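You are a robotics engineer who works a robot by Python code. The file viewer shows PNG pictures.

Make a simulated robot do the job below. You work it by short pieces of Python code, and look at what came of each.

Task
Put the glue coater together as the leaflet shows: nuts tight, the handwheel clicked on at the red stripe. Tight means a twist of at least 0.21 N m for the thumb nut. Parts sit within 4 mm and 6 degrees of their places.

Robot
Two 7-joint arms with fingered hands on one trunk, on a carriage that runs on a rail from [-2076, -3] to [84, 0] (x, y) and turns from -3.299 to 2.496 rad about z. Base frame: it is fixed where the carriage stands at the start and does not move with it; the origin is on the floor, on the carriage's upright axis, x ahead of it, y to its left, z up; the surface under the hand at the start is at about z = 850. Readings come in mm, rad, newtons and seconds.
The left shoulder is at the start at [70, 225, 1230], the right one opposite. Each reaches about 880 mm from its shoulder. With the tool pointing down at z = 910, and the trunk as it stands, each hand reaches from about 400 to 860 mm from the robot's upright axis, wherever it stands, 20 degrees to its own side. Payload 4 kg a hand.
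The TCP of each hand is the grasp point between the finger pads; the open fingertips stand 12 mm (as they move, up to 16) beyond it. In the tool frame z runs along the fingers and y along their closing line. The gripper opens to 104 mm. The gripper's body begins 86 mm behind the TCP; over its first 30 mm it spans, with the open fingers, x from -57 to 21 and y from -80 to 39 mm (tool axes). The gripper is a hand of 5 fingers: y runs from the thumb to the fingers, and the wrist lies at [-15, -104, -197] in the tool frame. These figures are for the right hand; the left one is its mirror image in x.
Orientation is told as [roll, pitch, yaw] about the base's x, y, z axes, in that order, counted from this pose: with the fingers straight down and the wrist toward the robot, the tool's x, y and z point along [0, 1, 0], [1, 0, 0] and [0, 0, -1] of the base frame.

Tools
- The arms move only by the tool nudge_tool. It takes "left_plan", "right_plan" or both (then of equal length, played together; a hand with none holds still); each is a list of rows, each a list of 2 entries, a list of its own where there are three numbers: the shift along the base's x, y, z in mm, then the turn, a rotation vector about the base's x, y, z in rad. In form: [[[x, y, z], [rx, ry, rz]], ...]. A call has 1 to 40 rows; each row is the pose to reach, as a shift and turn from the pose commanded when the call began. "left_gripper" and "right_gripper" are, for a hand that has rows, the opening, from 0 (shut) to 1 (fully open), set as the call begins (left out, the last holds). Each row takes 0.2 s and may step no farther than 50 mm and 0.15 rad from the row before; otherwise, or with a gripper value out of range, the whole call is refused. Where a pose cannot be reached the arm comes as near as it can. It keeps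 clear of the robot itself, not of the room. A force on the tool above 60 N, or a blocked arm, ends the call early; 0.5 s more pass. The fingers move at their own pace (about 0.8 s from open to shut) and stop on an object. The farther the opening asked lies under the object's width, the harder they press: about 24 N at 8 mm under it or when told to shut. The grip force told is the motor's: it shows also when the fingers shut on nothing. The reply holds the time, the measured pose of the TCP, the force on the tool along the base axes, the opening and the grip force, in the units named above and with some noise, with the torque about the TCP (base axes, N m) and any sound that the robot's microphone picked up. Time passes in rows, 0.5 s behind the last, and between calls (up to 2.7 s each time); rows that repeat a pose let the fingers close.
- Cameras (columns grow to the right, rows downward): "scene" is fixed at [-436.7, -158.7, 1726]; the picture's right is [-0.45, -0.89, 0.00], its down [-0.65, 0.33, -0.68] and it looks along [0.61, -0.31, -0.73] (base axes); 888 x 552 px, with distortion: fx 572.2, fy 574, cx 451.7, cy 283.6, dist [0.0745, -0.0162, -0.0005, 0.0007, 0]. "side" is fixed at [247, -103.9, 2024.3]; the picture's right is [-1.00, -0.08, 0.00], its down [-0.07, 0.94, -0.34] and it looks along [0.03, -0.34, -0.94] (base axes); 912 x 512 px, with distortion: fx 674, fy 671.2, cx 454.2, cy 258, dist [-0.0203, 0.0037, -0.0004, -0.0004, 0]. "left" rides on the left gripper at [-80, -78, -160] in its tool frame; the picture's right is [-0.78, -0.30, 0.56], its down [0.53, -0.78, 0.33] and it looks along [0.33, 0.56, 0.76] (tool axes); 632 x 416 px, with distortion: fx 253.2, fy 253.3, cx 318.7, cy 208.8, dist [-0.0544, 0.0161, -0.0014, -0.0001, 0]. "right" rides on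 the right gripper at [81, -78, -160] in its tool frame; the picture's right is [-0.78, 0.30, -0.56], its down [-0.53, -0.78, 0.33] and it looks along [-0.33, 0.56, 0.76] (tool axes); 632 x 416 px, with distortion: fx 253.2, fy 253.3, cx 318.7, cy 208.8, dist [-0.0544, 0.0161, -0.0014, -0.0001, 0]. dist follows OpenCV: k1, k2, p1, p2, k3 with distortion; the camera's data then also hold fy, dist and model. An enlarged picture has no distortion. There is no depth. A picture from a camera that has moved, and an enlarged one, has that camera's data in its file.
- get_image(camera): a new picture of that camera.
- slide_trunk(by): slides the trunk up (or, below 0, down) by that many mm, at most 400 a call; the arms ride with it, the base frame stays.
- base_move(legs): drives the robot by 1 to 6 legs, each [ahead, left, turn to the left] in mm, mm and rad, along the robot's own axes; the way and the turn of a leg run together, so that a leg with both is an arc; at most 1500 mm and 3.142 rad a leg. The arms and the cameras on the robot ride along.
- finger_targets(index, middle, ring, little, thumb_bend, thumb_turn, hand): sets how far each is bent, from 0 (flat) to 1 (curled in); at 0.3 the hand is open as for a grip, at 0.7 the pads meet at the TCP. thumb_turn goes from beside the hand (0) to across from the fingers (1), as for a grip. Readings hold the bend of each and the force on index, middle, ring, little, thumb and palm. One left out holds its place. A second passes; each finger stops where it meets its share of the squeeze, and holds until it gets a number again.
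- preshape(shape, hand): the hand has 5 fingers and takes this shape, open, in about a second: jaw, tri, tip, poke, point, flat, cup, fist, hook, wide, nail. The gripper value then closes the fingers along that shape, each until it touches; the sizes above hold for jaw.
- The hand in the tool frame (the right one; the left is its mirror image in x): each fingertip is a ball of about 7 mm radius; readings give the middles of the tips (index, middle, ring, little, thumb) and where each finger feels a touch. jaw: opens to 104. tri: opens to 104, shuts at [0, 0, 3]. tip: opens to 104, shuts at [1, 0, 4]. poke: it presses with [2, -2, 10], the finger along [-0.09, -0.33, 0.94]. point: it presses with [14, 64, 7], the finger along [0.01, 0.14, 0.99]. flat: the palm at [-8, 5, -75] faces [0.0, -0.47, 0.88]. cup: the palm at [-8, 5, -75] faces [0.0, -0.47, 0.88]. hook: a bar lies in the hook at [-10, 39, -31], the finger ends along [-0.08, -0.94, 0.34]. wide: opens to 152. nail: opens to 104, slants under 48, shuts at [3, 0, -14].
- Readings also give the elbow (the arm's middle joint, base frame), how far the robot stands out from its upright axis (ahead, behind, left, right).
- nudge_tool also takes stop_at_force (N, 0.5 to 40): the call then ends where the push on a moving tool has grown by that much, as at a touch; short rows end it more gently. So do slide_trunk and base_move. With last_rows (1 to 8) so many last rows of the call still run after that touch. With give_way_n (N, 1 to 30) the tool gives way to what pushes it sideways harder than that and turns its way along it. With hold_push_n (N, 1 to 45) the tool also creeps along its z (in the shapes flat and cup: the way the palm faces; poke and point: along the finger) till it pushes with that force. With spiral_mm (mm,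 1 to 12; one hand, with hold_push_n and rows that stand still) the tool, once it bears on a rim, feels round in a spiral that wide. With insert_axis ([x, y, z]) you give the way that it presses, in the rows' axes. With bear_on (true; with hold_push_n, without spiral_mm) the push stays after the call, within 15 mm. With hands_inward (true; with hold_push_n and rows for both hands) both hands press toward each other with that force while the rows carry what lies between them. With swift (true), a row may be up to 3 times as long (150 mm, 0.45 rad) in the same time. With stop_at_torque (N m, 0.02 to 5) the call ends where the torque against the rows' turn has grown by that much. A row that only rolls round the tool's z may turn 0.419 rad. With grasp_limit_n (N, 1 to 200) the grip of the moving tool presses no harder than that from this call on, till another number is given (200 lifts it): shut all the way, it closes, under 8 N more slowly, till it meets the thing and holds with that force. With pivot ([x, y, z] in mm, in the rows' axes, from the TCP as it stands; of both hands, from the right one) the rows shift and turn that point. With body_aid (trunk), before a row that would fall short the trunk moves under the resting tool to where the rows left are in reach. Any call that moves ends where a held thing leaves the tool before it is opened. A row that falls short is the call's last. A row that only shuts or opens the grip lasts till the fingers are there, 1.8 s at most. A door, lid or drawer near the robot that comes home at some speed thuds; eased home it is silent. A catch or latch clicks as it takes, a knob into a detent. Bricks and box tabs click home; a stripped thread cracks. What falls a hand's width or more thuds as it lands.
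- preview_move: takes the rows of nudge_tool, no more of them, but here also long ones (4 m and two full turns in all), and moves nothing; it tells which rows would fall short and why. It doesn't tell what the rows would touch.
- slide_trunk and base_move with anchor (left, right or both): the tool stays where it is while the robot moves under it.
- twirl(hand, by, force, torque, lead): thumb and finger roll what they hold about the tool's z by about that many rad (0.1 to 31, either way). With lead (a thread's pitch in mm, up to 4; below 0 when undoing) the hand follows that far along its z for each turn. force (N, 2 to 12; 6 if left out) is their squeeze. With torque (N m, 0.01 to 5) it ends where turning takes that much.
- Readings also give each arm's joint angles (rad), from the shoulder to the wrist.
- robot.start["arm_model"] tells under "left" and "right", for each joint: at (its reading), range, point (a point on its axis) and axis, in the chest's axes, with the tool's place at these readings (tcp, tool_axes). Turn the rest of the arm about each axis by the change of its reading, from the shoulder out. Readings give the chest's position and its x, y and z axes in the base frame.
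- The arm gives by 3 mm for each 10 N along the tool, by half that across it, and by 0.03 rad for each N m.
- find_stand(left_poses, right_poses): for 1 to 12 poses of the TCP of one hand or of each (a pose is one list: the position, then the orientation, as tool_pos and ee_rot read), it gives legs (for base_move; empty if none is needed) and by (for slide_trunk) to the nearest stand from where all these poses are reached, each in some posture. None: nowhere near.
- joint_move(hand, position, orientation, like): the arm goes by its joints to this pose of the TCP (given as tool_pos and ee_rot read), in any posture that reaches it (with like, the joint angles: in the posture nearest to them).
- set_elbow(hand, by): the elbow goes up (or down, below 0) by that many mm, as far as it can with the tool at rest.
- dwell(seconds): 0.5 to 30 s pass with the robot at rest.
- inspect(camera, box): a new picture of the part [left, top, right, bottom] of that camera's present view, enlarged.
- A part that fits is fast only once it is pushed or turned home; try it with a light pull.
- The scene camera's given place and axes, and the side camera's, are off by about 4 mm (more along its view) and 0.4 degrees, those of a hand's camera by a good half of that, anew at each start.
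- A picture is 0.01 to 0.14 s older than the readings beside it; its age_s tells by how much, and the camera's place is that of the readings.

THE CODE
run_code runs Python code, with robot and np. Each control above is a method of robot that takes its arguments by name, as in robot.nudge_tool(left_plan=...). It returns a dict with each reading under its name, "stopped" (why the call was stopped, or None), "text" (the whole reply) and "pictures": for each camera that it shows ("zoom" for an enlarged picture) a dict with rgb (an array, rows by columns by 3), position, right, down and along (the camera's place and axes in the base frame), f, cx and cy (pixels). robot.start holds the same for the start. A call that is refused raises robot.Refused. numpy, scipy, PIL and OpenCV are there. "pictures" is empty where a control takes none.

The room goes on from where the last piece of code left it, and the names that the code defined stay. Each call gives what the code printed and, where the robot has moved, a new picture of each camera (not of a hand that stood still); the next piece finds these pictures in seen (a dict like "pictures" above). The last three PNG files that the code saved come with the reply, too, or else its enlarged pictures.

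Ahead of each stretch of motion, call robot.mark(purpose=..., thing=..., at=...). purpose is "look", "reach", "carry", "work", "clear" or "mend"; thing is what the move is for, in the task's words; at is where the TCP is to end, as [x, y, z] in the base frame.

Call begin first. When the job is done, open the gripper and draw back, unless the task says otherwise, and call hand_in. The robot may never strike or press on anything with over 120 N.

Request:
begin()

```text
The code runs in /workdir/runs/start0.
time: 0.0
left_tool_pos: [565.2, -29.0, 1195.7]
left_ee_rot: [0.0, 0.0, 0.003]
left_wrist_force: [0.4, 0.2, 0.7]
left_torque: [0.0, 0.0, 0.0]
left_width: 103.6
left_gripper_force: 0.0
left_shape: jaw
left_bend: [0.3, 0.3, 0.3, 0.3, 0.3, 0.97]
left_finger forces: [0.1, 0.1, 0.1, 0.0, 0.0, 0.0]
left_fingertips: [[-5.9, 57.6, 3.6], [11.6, 58.9, 3.6], [27.3, 59.5, 0.1], [42.8, 56.2, -18.9], [-0.3, -59.8, 2.3]]
left_joint angles: [1.707, 0.218, -1.246, 1.607, 1.072, -1.768, 1.257]
left_elbow: [402.8, 279.0, 1282.6]
right_tool_pos: [339.9, -422.4, 1189.2]
right_ee_rot: [-0.001, 0.001, 0.0]
right_wrist_force: [-0.6, -0.8, 0.4]
right_torque: [0.0, -0.01, 0.01]
right_width: 103.8
right_gripper_force: 0.1
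right_shape: jaw
right_bend: [0.3, 0.3, 0.3, 0.3, 0.3, 0.97]
right_finger forces: [0.0, 0.0, 0.0, 0.0, 0.1, 0.0]
right_fingertips: [[5.9, 56.4, 2.7], [-11.0, 58.6, 3.8], [-27.2, 59.1, 0.3], [-43.4, 56.9, -18.5], [1.0, -58.7, 2.6]]
right_joint angles: [0.021, 1.216, 0.911, 2.283, 1.511, -1.948, 0.45]
right_elbow: [84.1, -549.8, 1127.6]
trunk travel left (down, up): [-725.0, 215.0]
robot x, y, heading: [-1.1, -2.7, -0.006]
stands out: [642.0, 2296.0, 348.0, 621.0]
chest position: [-0.1, -0.0, 1230.3]
chest axes: [[1.0, 0.0, 0.0], [0.0, 1.0, 0.0], [0.0, 0.0, 1.0]]
at 0 s; pictures: scene, right, left, side
```

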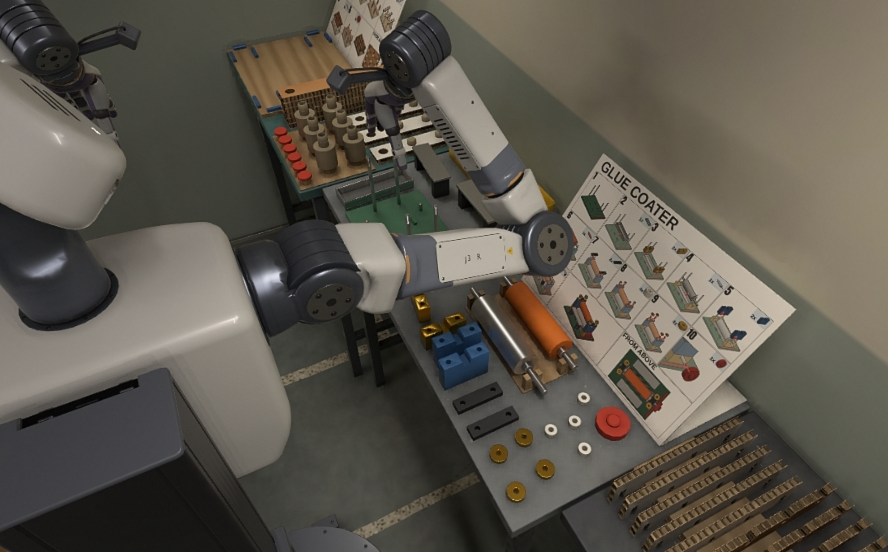

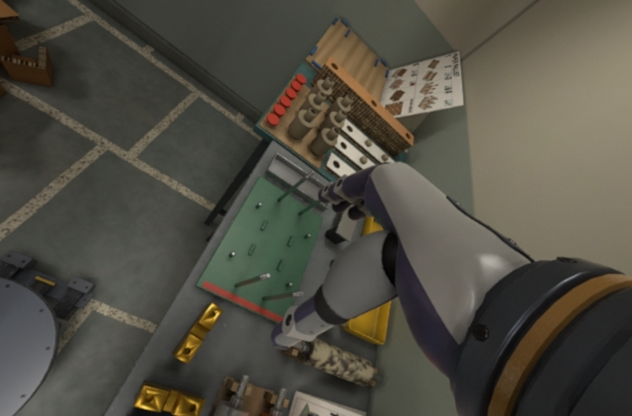

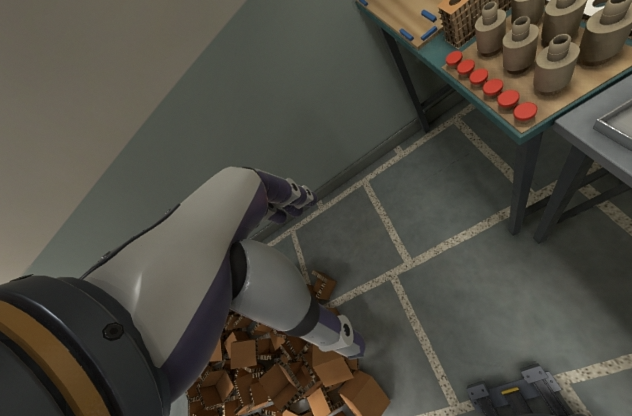

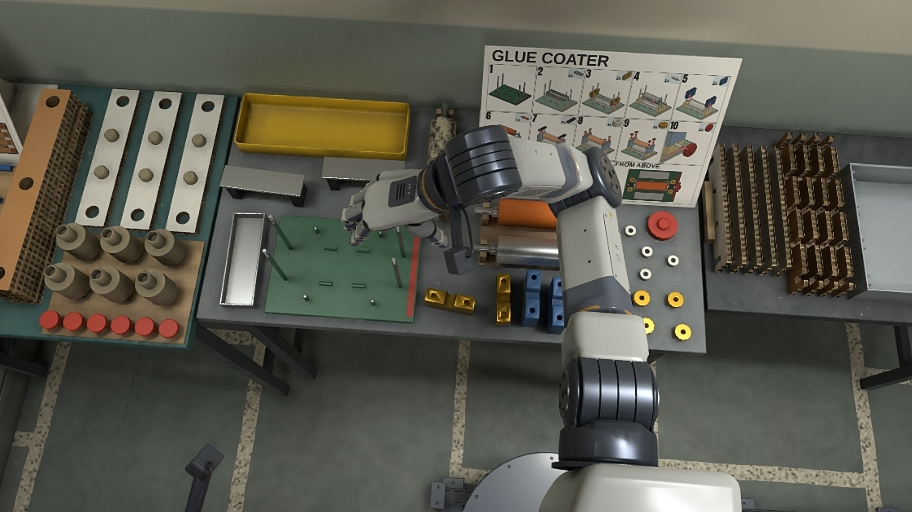

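```python
import os
print(os.getcwd())
print(robot.start.keys())
print(robot.start['arm_model'])
r=robot.inspect(camera='scene', box=[540,140,800,450])
print(r['text'])
print(r['pictures'].keys(), r['pictures']['zoom']['rgb'].shape)
r=robot.inspect(camera='side', box=[475,40,750,215])
print(r['text'])
```

```text
/workdir/runs/start0
dict_keys(['stopped', 'text', 'time', 'left_tool_pos', 'left_ee_rot', 'left_wrist_force', 'left_torque', 'left_width', 'left_gripper_force', 'left_shape', 'left_bend', 'left_finger forces', 'left_fingertips', 'left_joint angles', 'left_elbow', 'right_tool_pos', 'right_ee_rot', 'right_wrist_force', 'right_torque', 'right_width', 'right_gripper_force', 'right_shape', 'right_bend', 'right_finger forces', 'right_fingertips', 'right_joint angles', 'right_elbow', 'trunk travel left (down, up)', 'robot x, y, heading', 'stands out', 'chest position', 'chest axes', 'pictures', 'arm_model'])
{'left': {'at': [1.70746, 0.21886, -1.24634, 1.60727, 1.07233, -1.76819, 1.25716], 'range': [[-1.15192, 2.96706], [-0.40143, 2.56563], [-2.56563, 2.56563], [0.03491, 2.51327], [-2.86234, 2.86234], [-2.00713, 2.00713], [-3.00197, 3.00197]], 'point': [[70.0, 155.0, 0.0], [70.0, 225.0, 0.0], [168.6, 247.1, 13.6], [402.0, 280.3, 52.1], [434.2, 188.5, 89.7], [461.4, -14.4, 163.5], [494.5, -14.4, 119.5]], 'axis': [[0.0, -1.0, 0.0], [-0.1363, 0.0, 0.9907], [-0.967, -0.2171, -0.1331], [0.1978, -0.3113, -0.9295], [-0.125, 0.9325, -0.3389], [-0.7594, -0.3098, -0.5722], [-0.6016, -0.0007, 0.7988]], 'slides': [False, False, False, False, False, False, False], 'tcp': [565.8, -29.3, -33.8], 'tool_axes': [[-0.0015, 1.0, -0.0003], [1.0, 0.0015, -0.0003], [-0.0003, -0.0003, -1.0]]}, 'right': {'at': [0.02147, 1.21702, 0.91036, 2.28254, 1.5118, -1.94726, 0.45099], 'range': [[-1.15192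, 2.96706], [-0.40143, 2.56563], [-2.56563, 2.56563], [0.03491, 2.51327], [-2.86234, 2.86234], [-2.00713, 2.00713], [-3.00197, 3.00197]], 'point': [[70.0, -155.0, 0.0], [70.0, -225.0, 0.0], [70.7, -320.7, -35.3], [84.4, -549.4, -102.7], [138.2, -525.7, -16.5], [235.6, -437.4, 157.0], [268.7, -437.5, 113.0]], 'axis': [[0.0, -1.0, 0.0], [-0.9998, 0.0, -0.0215], [0.0074, -0.9381, -0.3463], [-0.8019, -0.2125, 0.5584], [0.4475, 0.4055, 0.797], [0.3478, -0.9, 0.2626], [0.6017, -0.0005, -0.7988]], 'slides': [False, False, False, False, False, False, False], 'tcp': [340.0, -422.6, -40.3], 'tool_axes': [[0.0003, 1.0, -0.0004], [1.0, -0.0003, -0.0002], [-0.0002, -0.0004, -1.0]]}}
1.79 times; it has an f, cx and cy of its own
dict_keys(['zoom']) (549, 888, 3)
2.90 times; it has an f, cx and cy of its own
at 0 s; pictures: 002_zoom.png, 003_zoom.png
```

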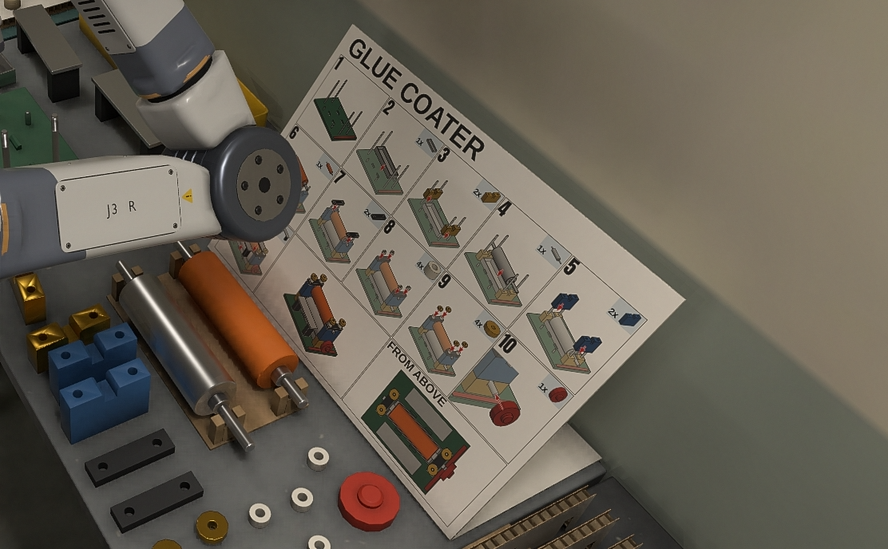

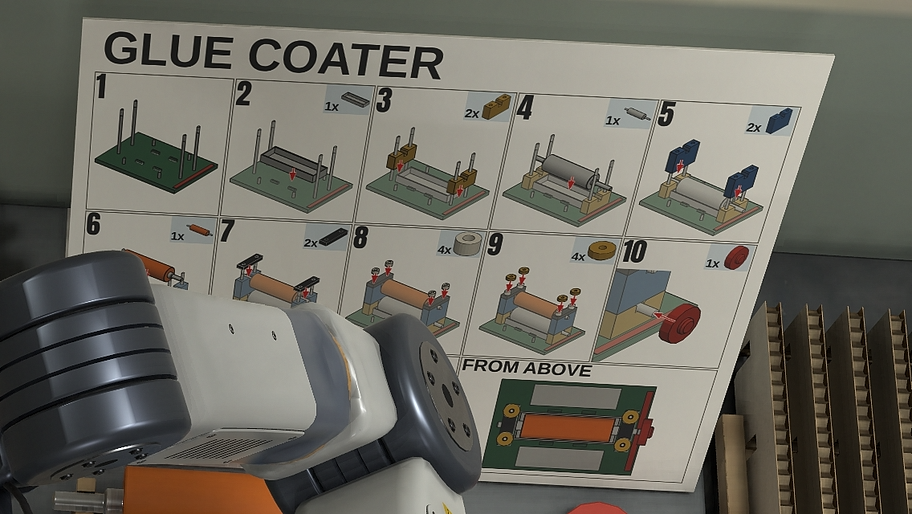

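```python
r=robot.inspect(camera='side', box=[482,60,634,140])
r=robot.inspect(camera='side', box=[600,62,752,147])
r=robot.inspect(camera='side', box=[590,110,742,212])
```

```text
at 0 s; pictures: 004_zoom.png, 005_zoom.png, 006_zoom.png
```

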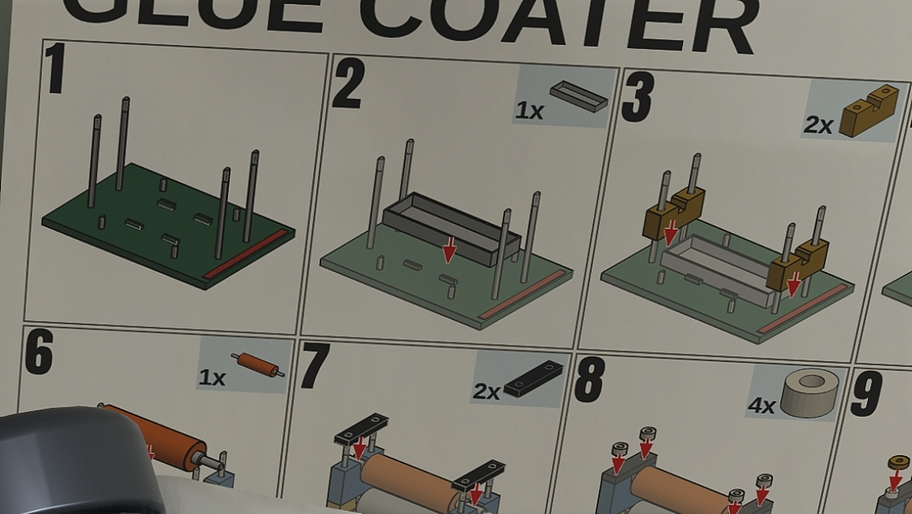

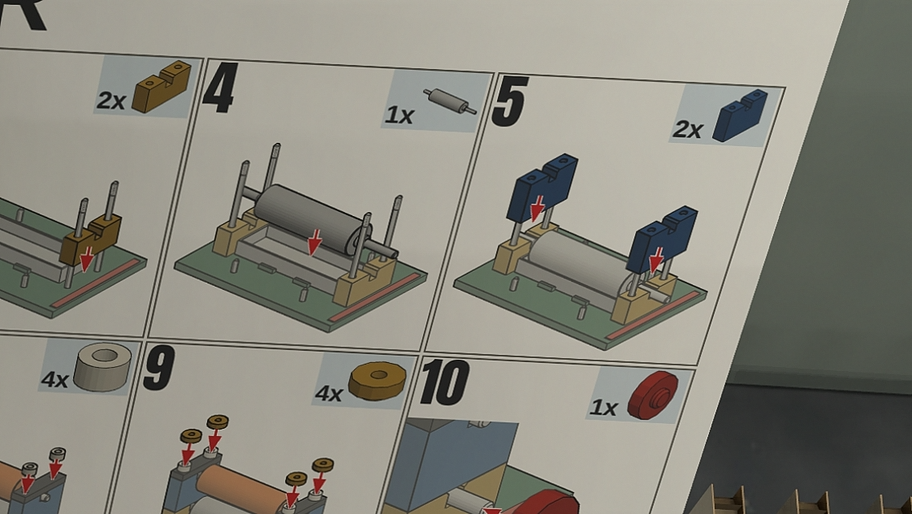

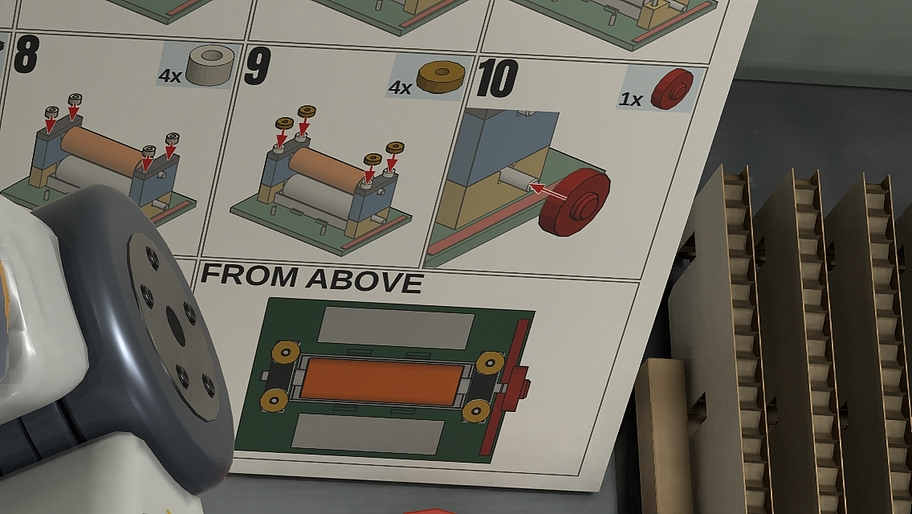

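```python
r=robot.inspect(camera='scene', box=[510,250,658,345])
r=robot.inspect(camera='side', box=[200,140,450,330])
r=robot.inspect(camera='side', box=[410,180,710,350])
```

```text
at 0 s; pictures: 007_zoom.png, 008_zoom.png, 009_zoom.png
```

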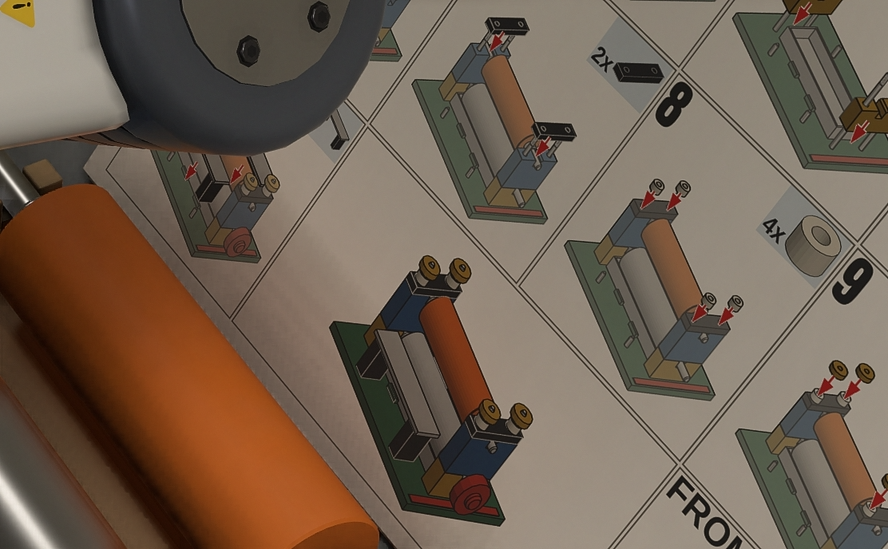

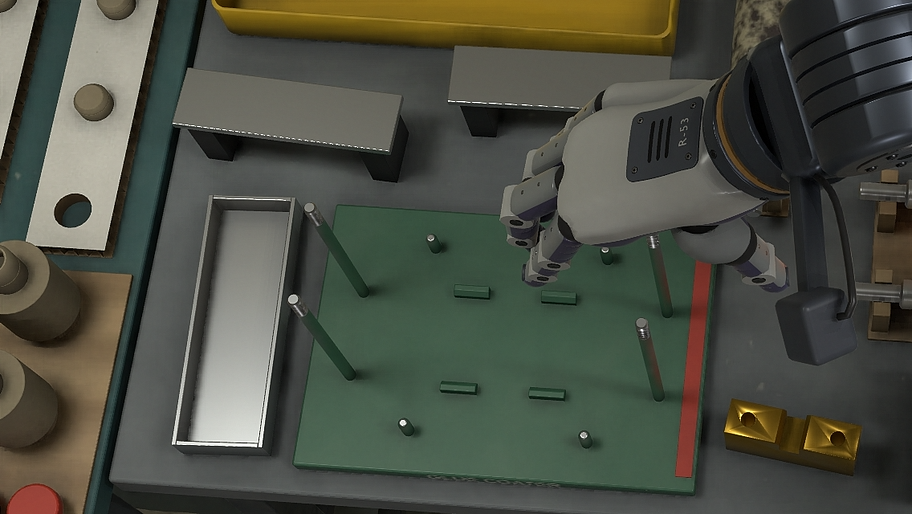

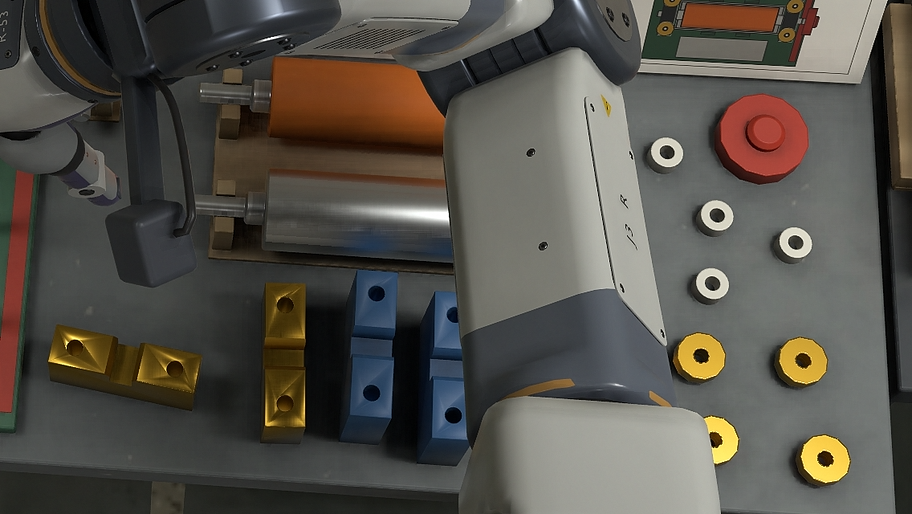

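```python
import cv2, numpy as np
from PIL import Image
from scipy.spatial.transform import Rotation as Rot
from scipy.optimize import least_squares
np.set_printoptions(precision=2, suppress=True, linewidth=160)
for k,p in robot.start['pictures'].items():
    print(k,{a:(b if a!='rgb' else b.shape) for a,b in p.items()})
def Kd(p):
    K=np.array([[p['f'],0,p['cx']],[0,p.get('fy',p['f']),p['cy']],[0,0,1.]])
    d=np.array(p.get('dist',[0,0,0,0,0]),float) if p.get('dist') is not None else np.zeros(5)
    return K,d
def camR(p):
    M=np.array([p['right'],p['down'],p['along']],float).T
    U,_,Vt=np.linalg.svd(M); return U@Vt
def ray(p,uv):
    K,d=Kd(p)
    n=cv2.undistortPoints(np.array(uv,float).reshape(1,1,2),K,d).ravel()
    v=camR(p)@np.array([n[0],n[1],1]); return np.array(p['position'],float),v/np.linalg.norm(v)
def onz(p,uv,z):
    o,v=ray(p,uv); return o+v*(z-o[2])/v[2]
def proj(p,P):
    K,d=Kd(p); P=np.atleast_2d(np.array(P,float))
    Q=(P-np.array(p['position']))@camR(p)
    uv,_=cv2.projectPoints(Q,np.zeros(3),np.zeros(3),K,d); return uv.reshape(-1,2)
def tri(*obs):
    A=np.zeros((3,3));b=np.zeros(3);rs=[]
    for p,uv in obs:
        o,v=ray(p,uv);M=np.eye(3)-np.outer(v,v);A+=M;b+=M@o;rs.append((o,M))
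    X=np.linalg.solve(A,b); return X,[round(float(np.linalg.norm(M@(X-o))),1) for o,M in rs]
Z={}
def zoom(name,cam,box):
    r=robot.inspect(camera=cam,box=[int(b) for b in box]); Z[name]=r['pictures']['zoom']; return Z[name]
S0=robot.start['pictures']
p=zoom('s_base','side',[255,205,430,325]); print({a:(b if a!='rgb' else b.shape) for a,b in p.items()})
zoom('c_base','scene',[320,140,490,250])
zoom('r_base','right',[185,150,345,330])
```

```text
scene {'position': array([-436.7, -158.7, 1726. ]), 'right': array([-0.45, -0.89,  0.  ]), 'down': array([-0.65,  0.33, -0.68]), 'along': array([ 0.61, -0.31, -0.73]), 'f': 572.2, 'cx': 451.7, 'cy': 283.6, 'fy': 574.0, 'dist': array([ 0.07, -0.02, -0.  ,  0.  ,  0.  ]), 'model': 'radial', 'age_s': 0.045, 'rgb': (552, 888, 3)}
right {'position': array([ 263.8, -342.5, 1350.2]), 'right': array([ 0.3 , -0.78,  0.56]), 'down': array([-0.78, -0.53, -0.33]), 'along': array([ 0.56, -0.33, -0.76]), 'f': 253.2, 'cx': 318.7, 'cy': 208.8, 'fy': 253.3, 'dist': array([-0.05,  0.02, -0.  , -0.  ,  0.  ]), 'model': 'radial', 'age_s': 0.025, 'rgb': (416, 632, 3)}
left {'position': array([ 487.1, -110. , 1355.6]), 'right': array([-0.3 , -0.78, -0.56]), 'down': array([-0.78,  0.53, -0.33]), 'along': array([ 0.56,  0.33, -0.76]), 'f': 253.2, 'cx': 318.7, 'cy': 208.8, 'fy': 253.3, 'dist': array([-0.05,  0.02, -0.  , -0.  ,  0.  ]), 'model': 'radial', 'age_s': 0.037, 'rgb': (416, 632, 3)}
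side {'position': array([ 247. , -103.9, 2024.3]), 'right': array([-1.  , -0.08,  0.  ]), 'down': array([-0.07,  0.94, -0.34]), 'along': array([ 0.03, -0.34, -0.94]), 'f': 674.0, 'cx': 454.2, 'cy': 258.0, 'fy': 671.2, 'dist': array([-0.02,  0.  , -0.  , -0.  ,  0.  ]), 'model': 'radial', 'age_s': 0.027, 'rgb': (512, 912, 3)}
{'position': array([ 247. , -103.9, 2024.3]), 'right': array([-1.  , -0.08,  0.  ]), 'down': array([-0.07,  0.94, -0.34]), 'along': array([ 0.03, -0.34, -0.94]), 'f': 2868.1, 'cx': 932.0, 'cy': 226.8, 'age_s': 0.027, 'rgb': (514, 912, 3)}
at 0 s; pictures: 010_zoom.png, 011_zoom.png, 012_zoom.png
```

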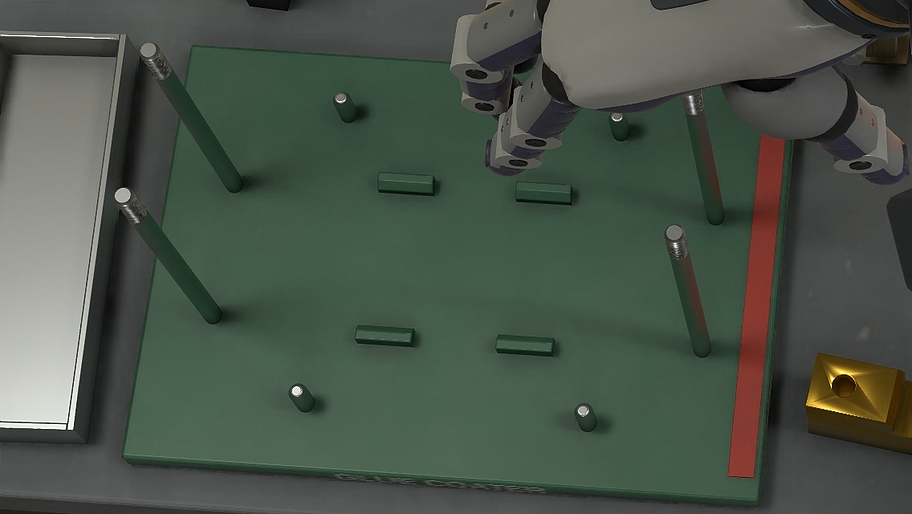

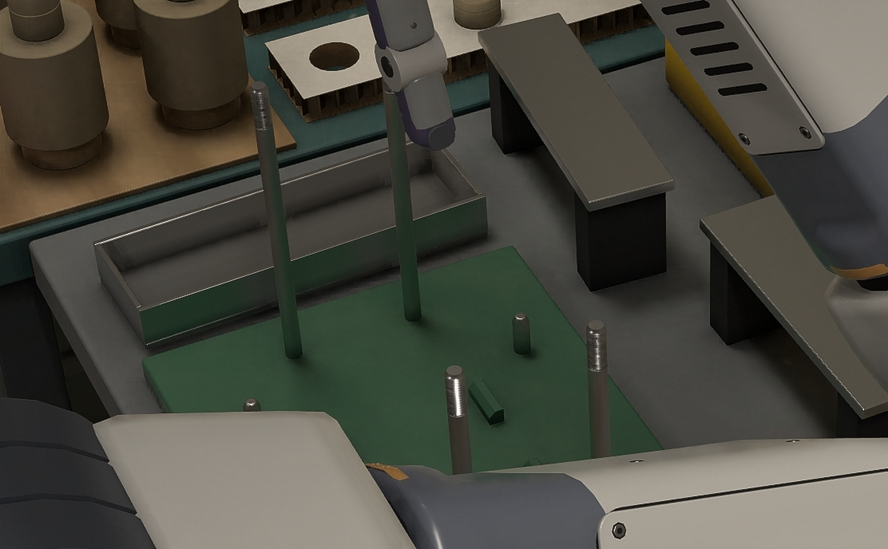

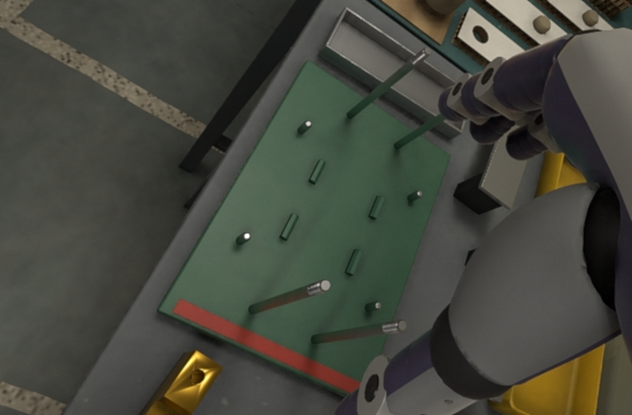

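```python
s,c,r_=Z['s_base'],Z['c_base'],Z['r_base']
pts={'At':[(s,(123,195)),(c,(259,87)),(r_,(424,54))],
'Ab':[(s,(213,316)),(c,(293,353)),(r_,(351,115))],
'Bb':[(s,(234,185)),(c,(412,315)),(r_,(398,145))],
'Ct':[(s,(674,232)),(c,(455,371)),(r_,(325,286))],
'Cb':[(s,(702,349)),(r_,(253,308))],
'Db':[(s,(715,217)),(r_,(316,339))],
'Dt':[(c,(597,326)),(r_,(402,326))],
'pinA':[(s,(297,391)),(c,(252,402)),(r_,(308,124))],
'pinB':[(s,(341,97)),(c,(520,317)),(r_,(419,195))],
'pinC':[(s,(584,410)),(r_,(247,236))],
'pinD':[(s,(617,118)),(r_,(378,306))],
'cornerA':[(s,(123,456)),(c,(144,359)),(r_,(307,61))],
'cornerB':[(s,(192,45)),(c,(513,246)),(r_,(450,153))],
'cornerC':[(s,(758,499)),(r_,(158,310))],
}
for k,v in pts.items(): print(k,*tri(*v), [tri(v[i],v[j])[0] for i in range(len(v)) for j in range(i)] if len(v)>2 else '')
zoom('c_blocks','scene',[395,285,545,395])
zoom('c_rollers','scene',[450,265,610,405])
zoom('c_small','scene',[440,375,650,510])
```

```text
At [ 582.02 -460.9  1001.59] [1.3, 5.4, 5.5] [array([ 582.91, -463.07, 1003.18]), array([ 585.43, -460.67,  994.03]), array([ 562.16, -454.73, 1018.56])]
Ab [ 582.68 -461.28  854.94] [1.5, 4.7, 3.7] [array([ 583.82, -463.37,  854.34]), array([ 584.27, -459.85,  851.14]), array([ 576.06, -459.84,  862.06])]
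Bb [ 583.88 -522.05  854.3 ] [1.6, 5.1, 3.6] [array([ 584.3 , -523.84,  854.62]), array([ 585.27, -520.65,  850.67]), array([ 580.45, -521.4 ,  858.09])]
Ct [ 370.74 -461.81 1002.86] [1.8, 4.1, 4.2] [array([ 372.5 , -464.11, 1002.22]), array([ 374.5 , -465.97,  984.35]), array([ 367.27, -460.48, 1006.77])]
Cb [ 371.92 -460.36  850.9 ] [2.7, 2.7] 
Db [ 378.04 -534.79  814.06] [1.3, 1.3] 
Dt [ 368.97 -522.16 1004.36] [3.8, 3.8] 
pinA [ 535.92 -424.8   874.63] [1.8, 5.2, 4.8] [array([ 538.08, -427.69,  873.03]), array([ 537.92, -423.26,  869.54]), array([ 527.3 , -422.94,  884.07])]
pinB [ 538.1  -559.18  871.59] [1.6, 5.1, 4.7] [array([ 539.21, -560.99,  872.79]), array([ 543.45, -562.8 ,  856.41]), array([ 531.42, -556.28,  878.87])]
pinC [ 415.9  -423.43  872.68] [2.7, 2.7] 
pinD [ 423.09 -568.17  844.02] [0.5, 0.5] 
cornerA [ 609.09 -396.29  855.52] [2.1, 5.6, 5.2] [array([ 611.89, -399.35,  853.57]), array([ 611.74, -394.48,  849.8 ]), array([ 593.58, -393.86,  871.2 ])]
cornerB [ 615.16 -587.4   850.62] [1.1, 6.3, 5.4] [array([ 614.28, -589.67,  851.97]), array([ 614.44, -583.52,  851.65]), array([ 619.29, -589.91,  846.62])]
cornerC [ 338.41 -391.84  872.92] [3.2, 3.2]
at 0 s; pictures: 013_zoom.png, 014_zoom.png, 015_zoom.png
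```

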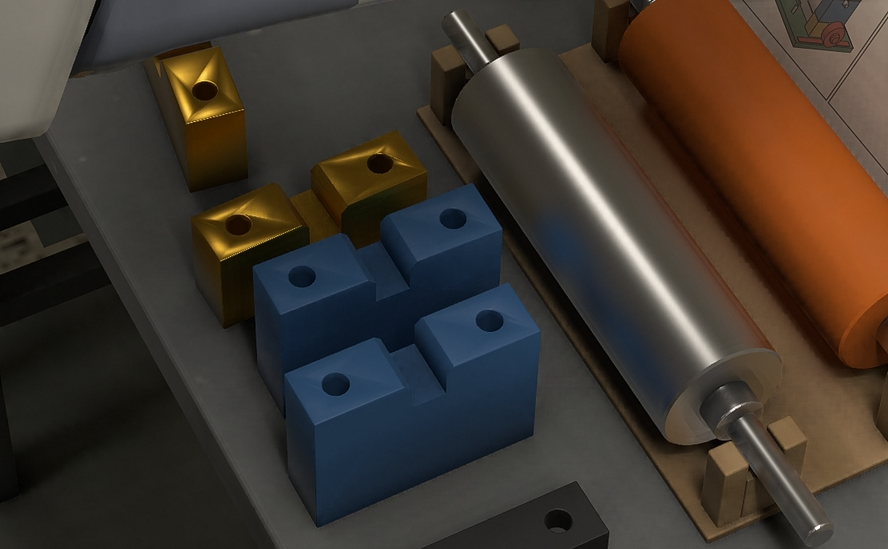

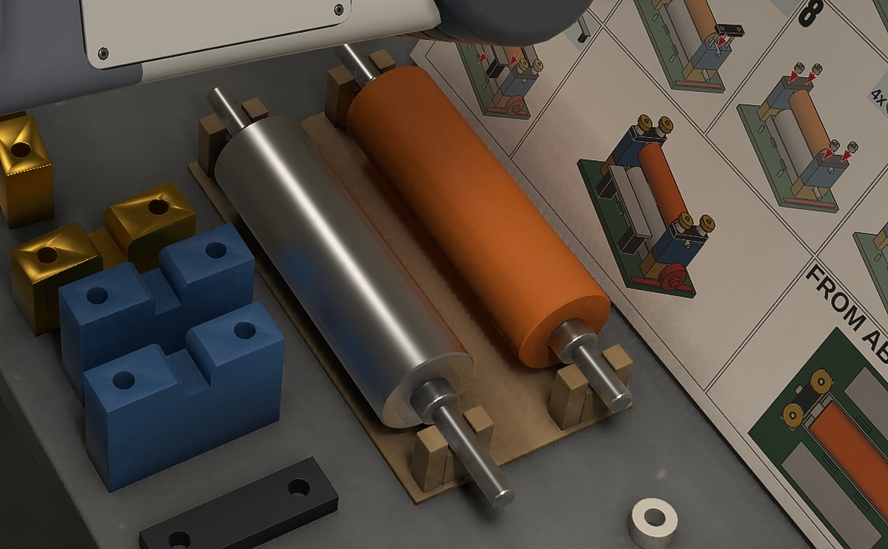

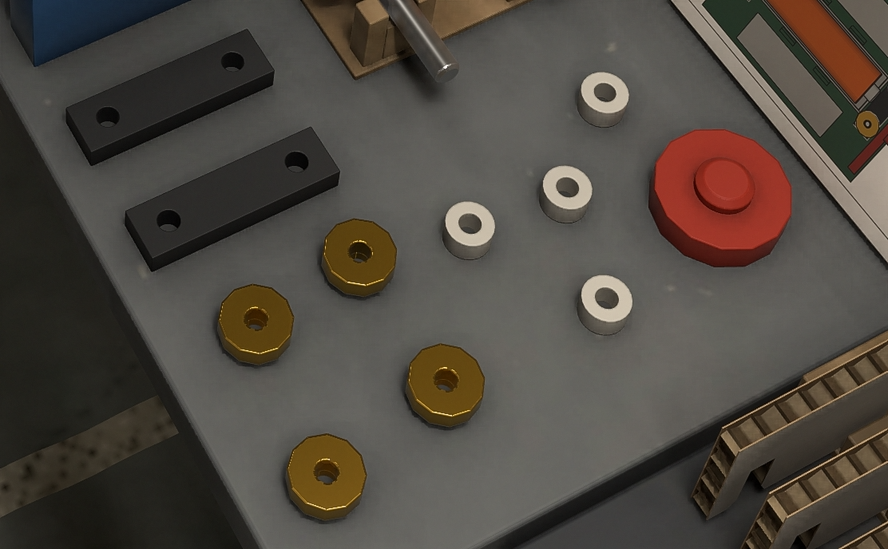

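```python
np.set_printoptions(precision=4, suppress=True, linewidth=160)
for i in range(4):
    r=robot.get_image(camera='right'); p=r['pictures']['right']
    print(list(r.keys())[:8], p['position'],p['right'],p['down'],p['along'], r.get('right_tool_pos'), r.get('right_ee_rot'))
print(r['text'])
print([m for m in dir(robot) if not m.startswith('_')])
r=robot.preview_move(right_plan=[[[315,-80,-150],[0,0,0]],[[315,-80,-310],[0,0,0]],[[136,-70,-150],[0,0,-1.57]],[[136,-70,-310],[0,0,-1.57]]])
print(r)
```

```text
['stopped', 'text', 'taken', 'pictures'] [ 263.8 -342.5 1350.2] [ 0.2953 -0.7763  0.557 ] [-0.7768 -0.5344 -0.3333] [ 0.5564 -0.3342 -0.7607] None None
['stopped', 'text', 'taken', 'pictures'] [ 263.8 -342.5 1350.2] [ 0.2953 -0.7763  0.557 ] [-0.7768 -0.5344 -0.3333] [ 0.5564 -0.3342 -0.7607] None None
['stopped', 'text', 'taken', 'pictures'] [ 263.8 -342.5 1350.2] [ 0.2953 -0.7763  0.557 ] [-0.7768 -0.5344 -0.3333] [ 0.5564 -0.3342 -0.7607] None None
['stopped', 'text', 'taken', 'pictures'] [ 263.8 -342.5 1350.2] [ 0.2953 -0.7763  0.557 ] [-0.7768 -0.5344 -0.3333] [ 0.5564 -0.3342 -0.7607] None None
taken
['Refused', 'start']
{'stopped': None, 'text': 'every row is in reach\nright fingertips at the last pose, as now bent (base frame): [[482.0, -551.0, 877.0], [465.0, -552.0, 876.0], [448.0, -552.0, 880.0], [433.0, -550.0, 899.0], [476.0, -434.0, 878.0]]', 'every row is in reach': '', 'right fingertips at the last pose, as now bent (base frame)': [[482.0, -551.0, 877.0], [465.0, -552.0, 876.0], [448.0, -552.0, 880.0], [433.0, -550.0, 899.0], [476.0, -434.0, 878.0]], 'pictures': {}}
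at 0 s; pictures: scene, side
```

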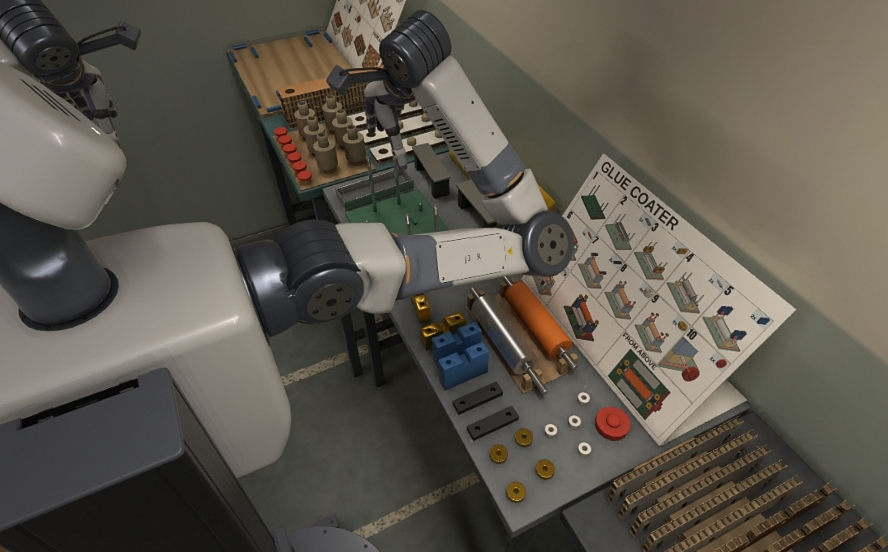

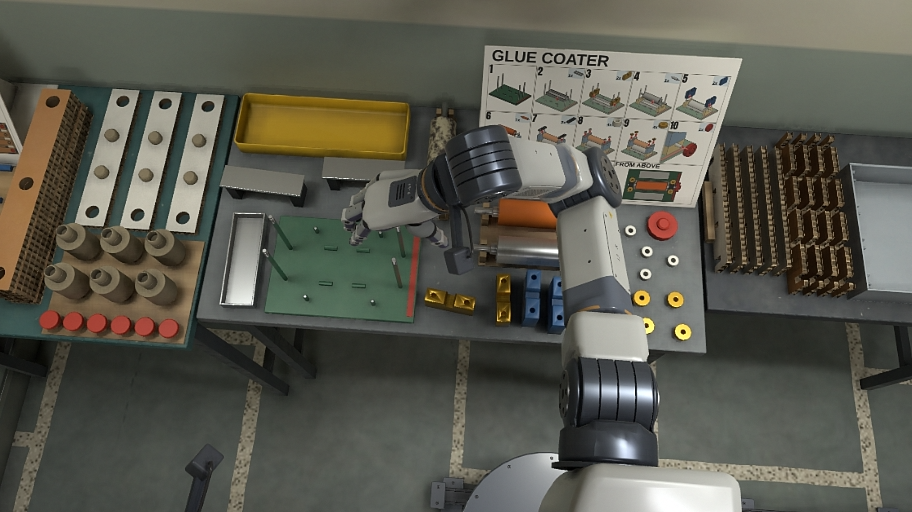

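```python
np.set_printoptions(precision=2, suppress=True, linewidth=160)
zoom('s_blocks','side',[415,255,570,340])
zoom('s_small','side',[580,205,730,345])
zoom('s_tray','side',[200,150,420,315])
```

```text
at 0 s; pictures: 022_zoom.png, 023_zoom.png, 024_zoom.png
```

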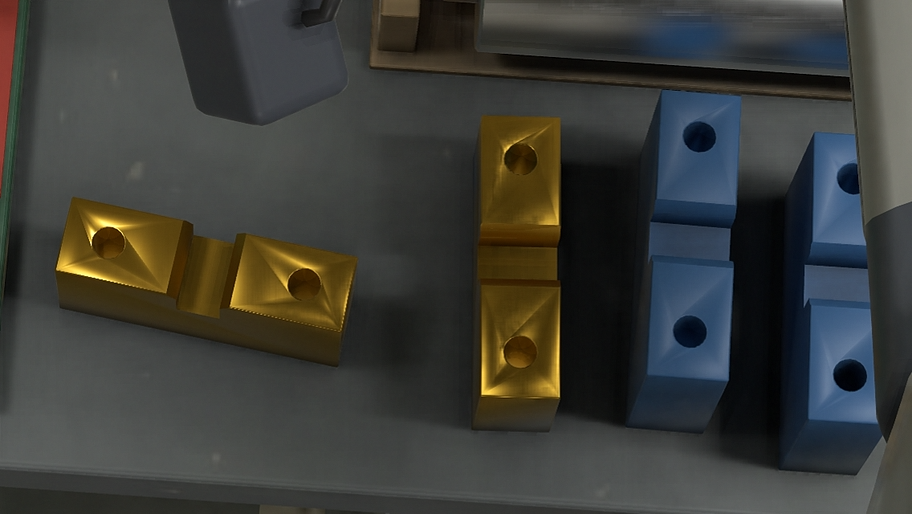

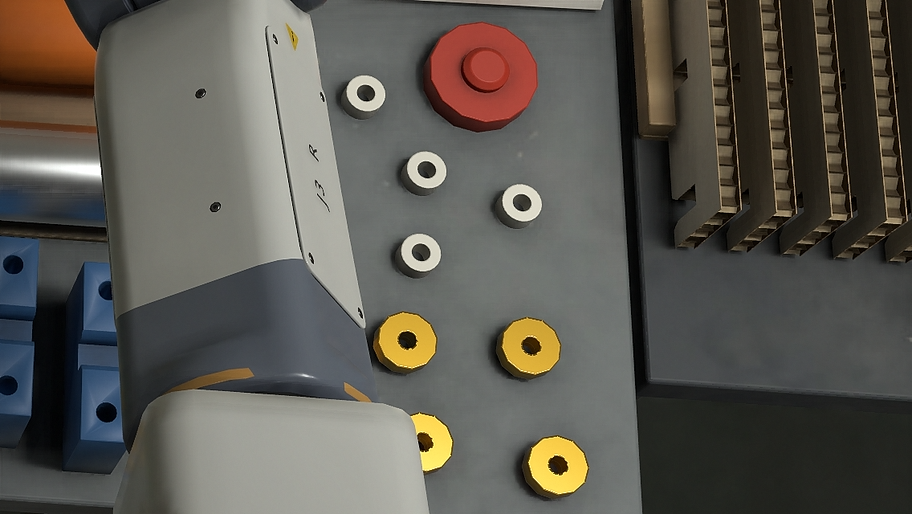

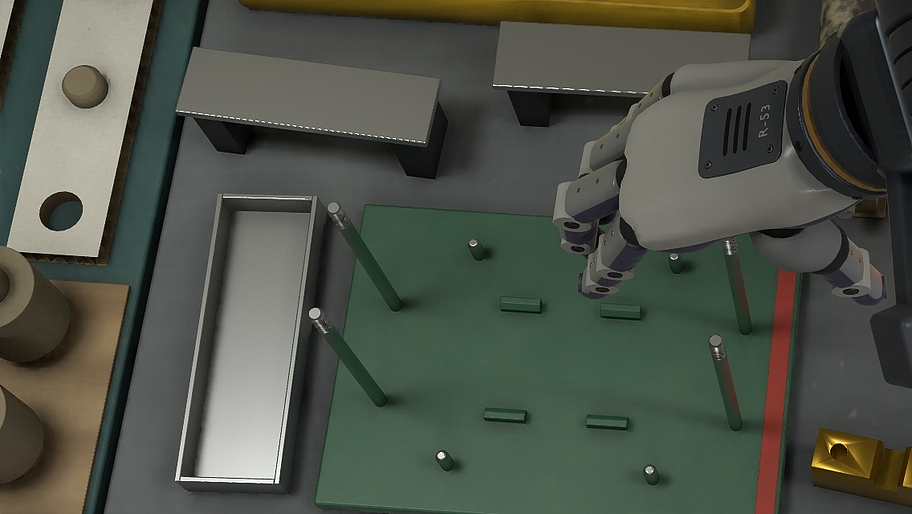

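```python
zoom('s_hand','side',[330,165,482,280])
zoom('c_hand','scene',[320,60,468,175])
zoom('r_blocks','right',[120,290,320,416])
```

```text
at 0 s; pictures: 025_zoom.png, 026_zoom.png, 027_zoom.png
```

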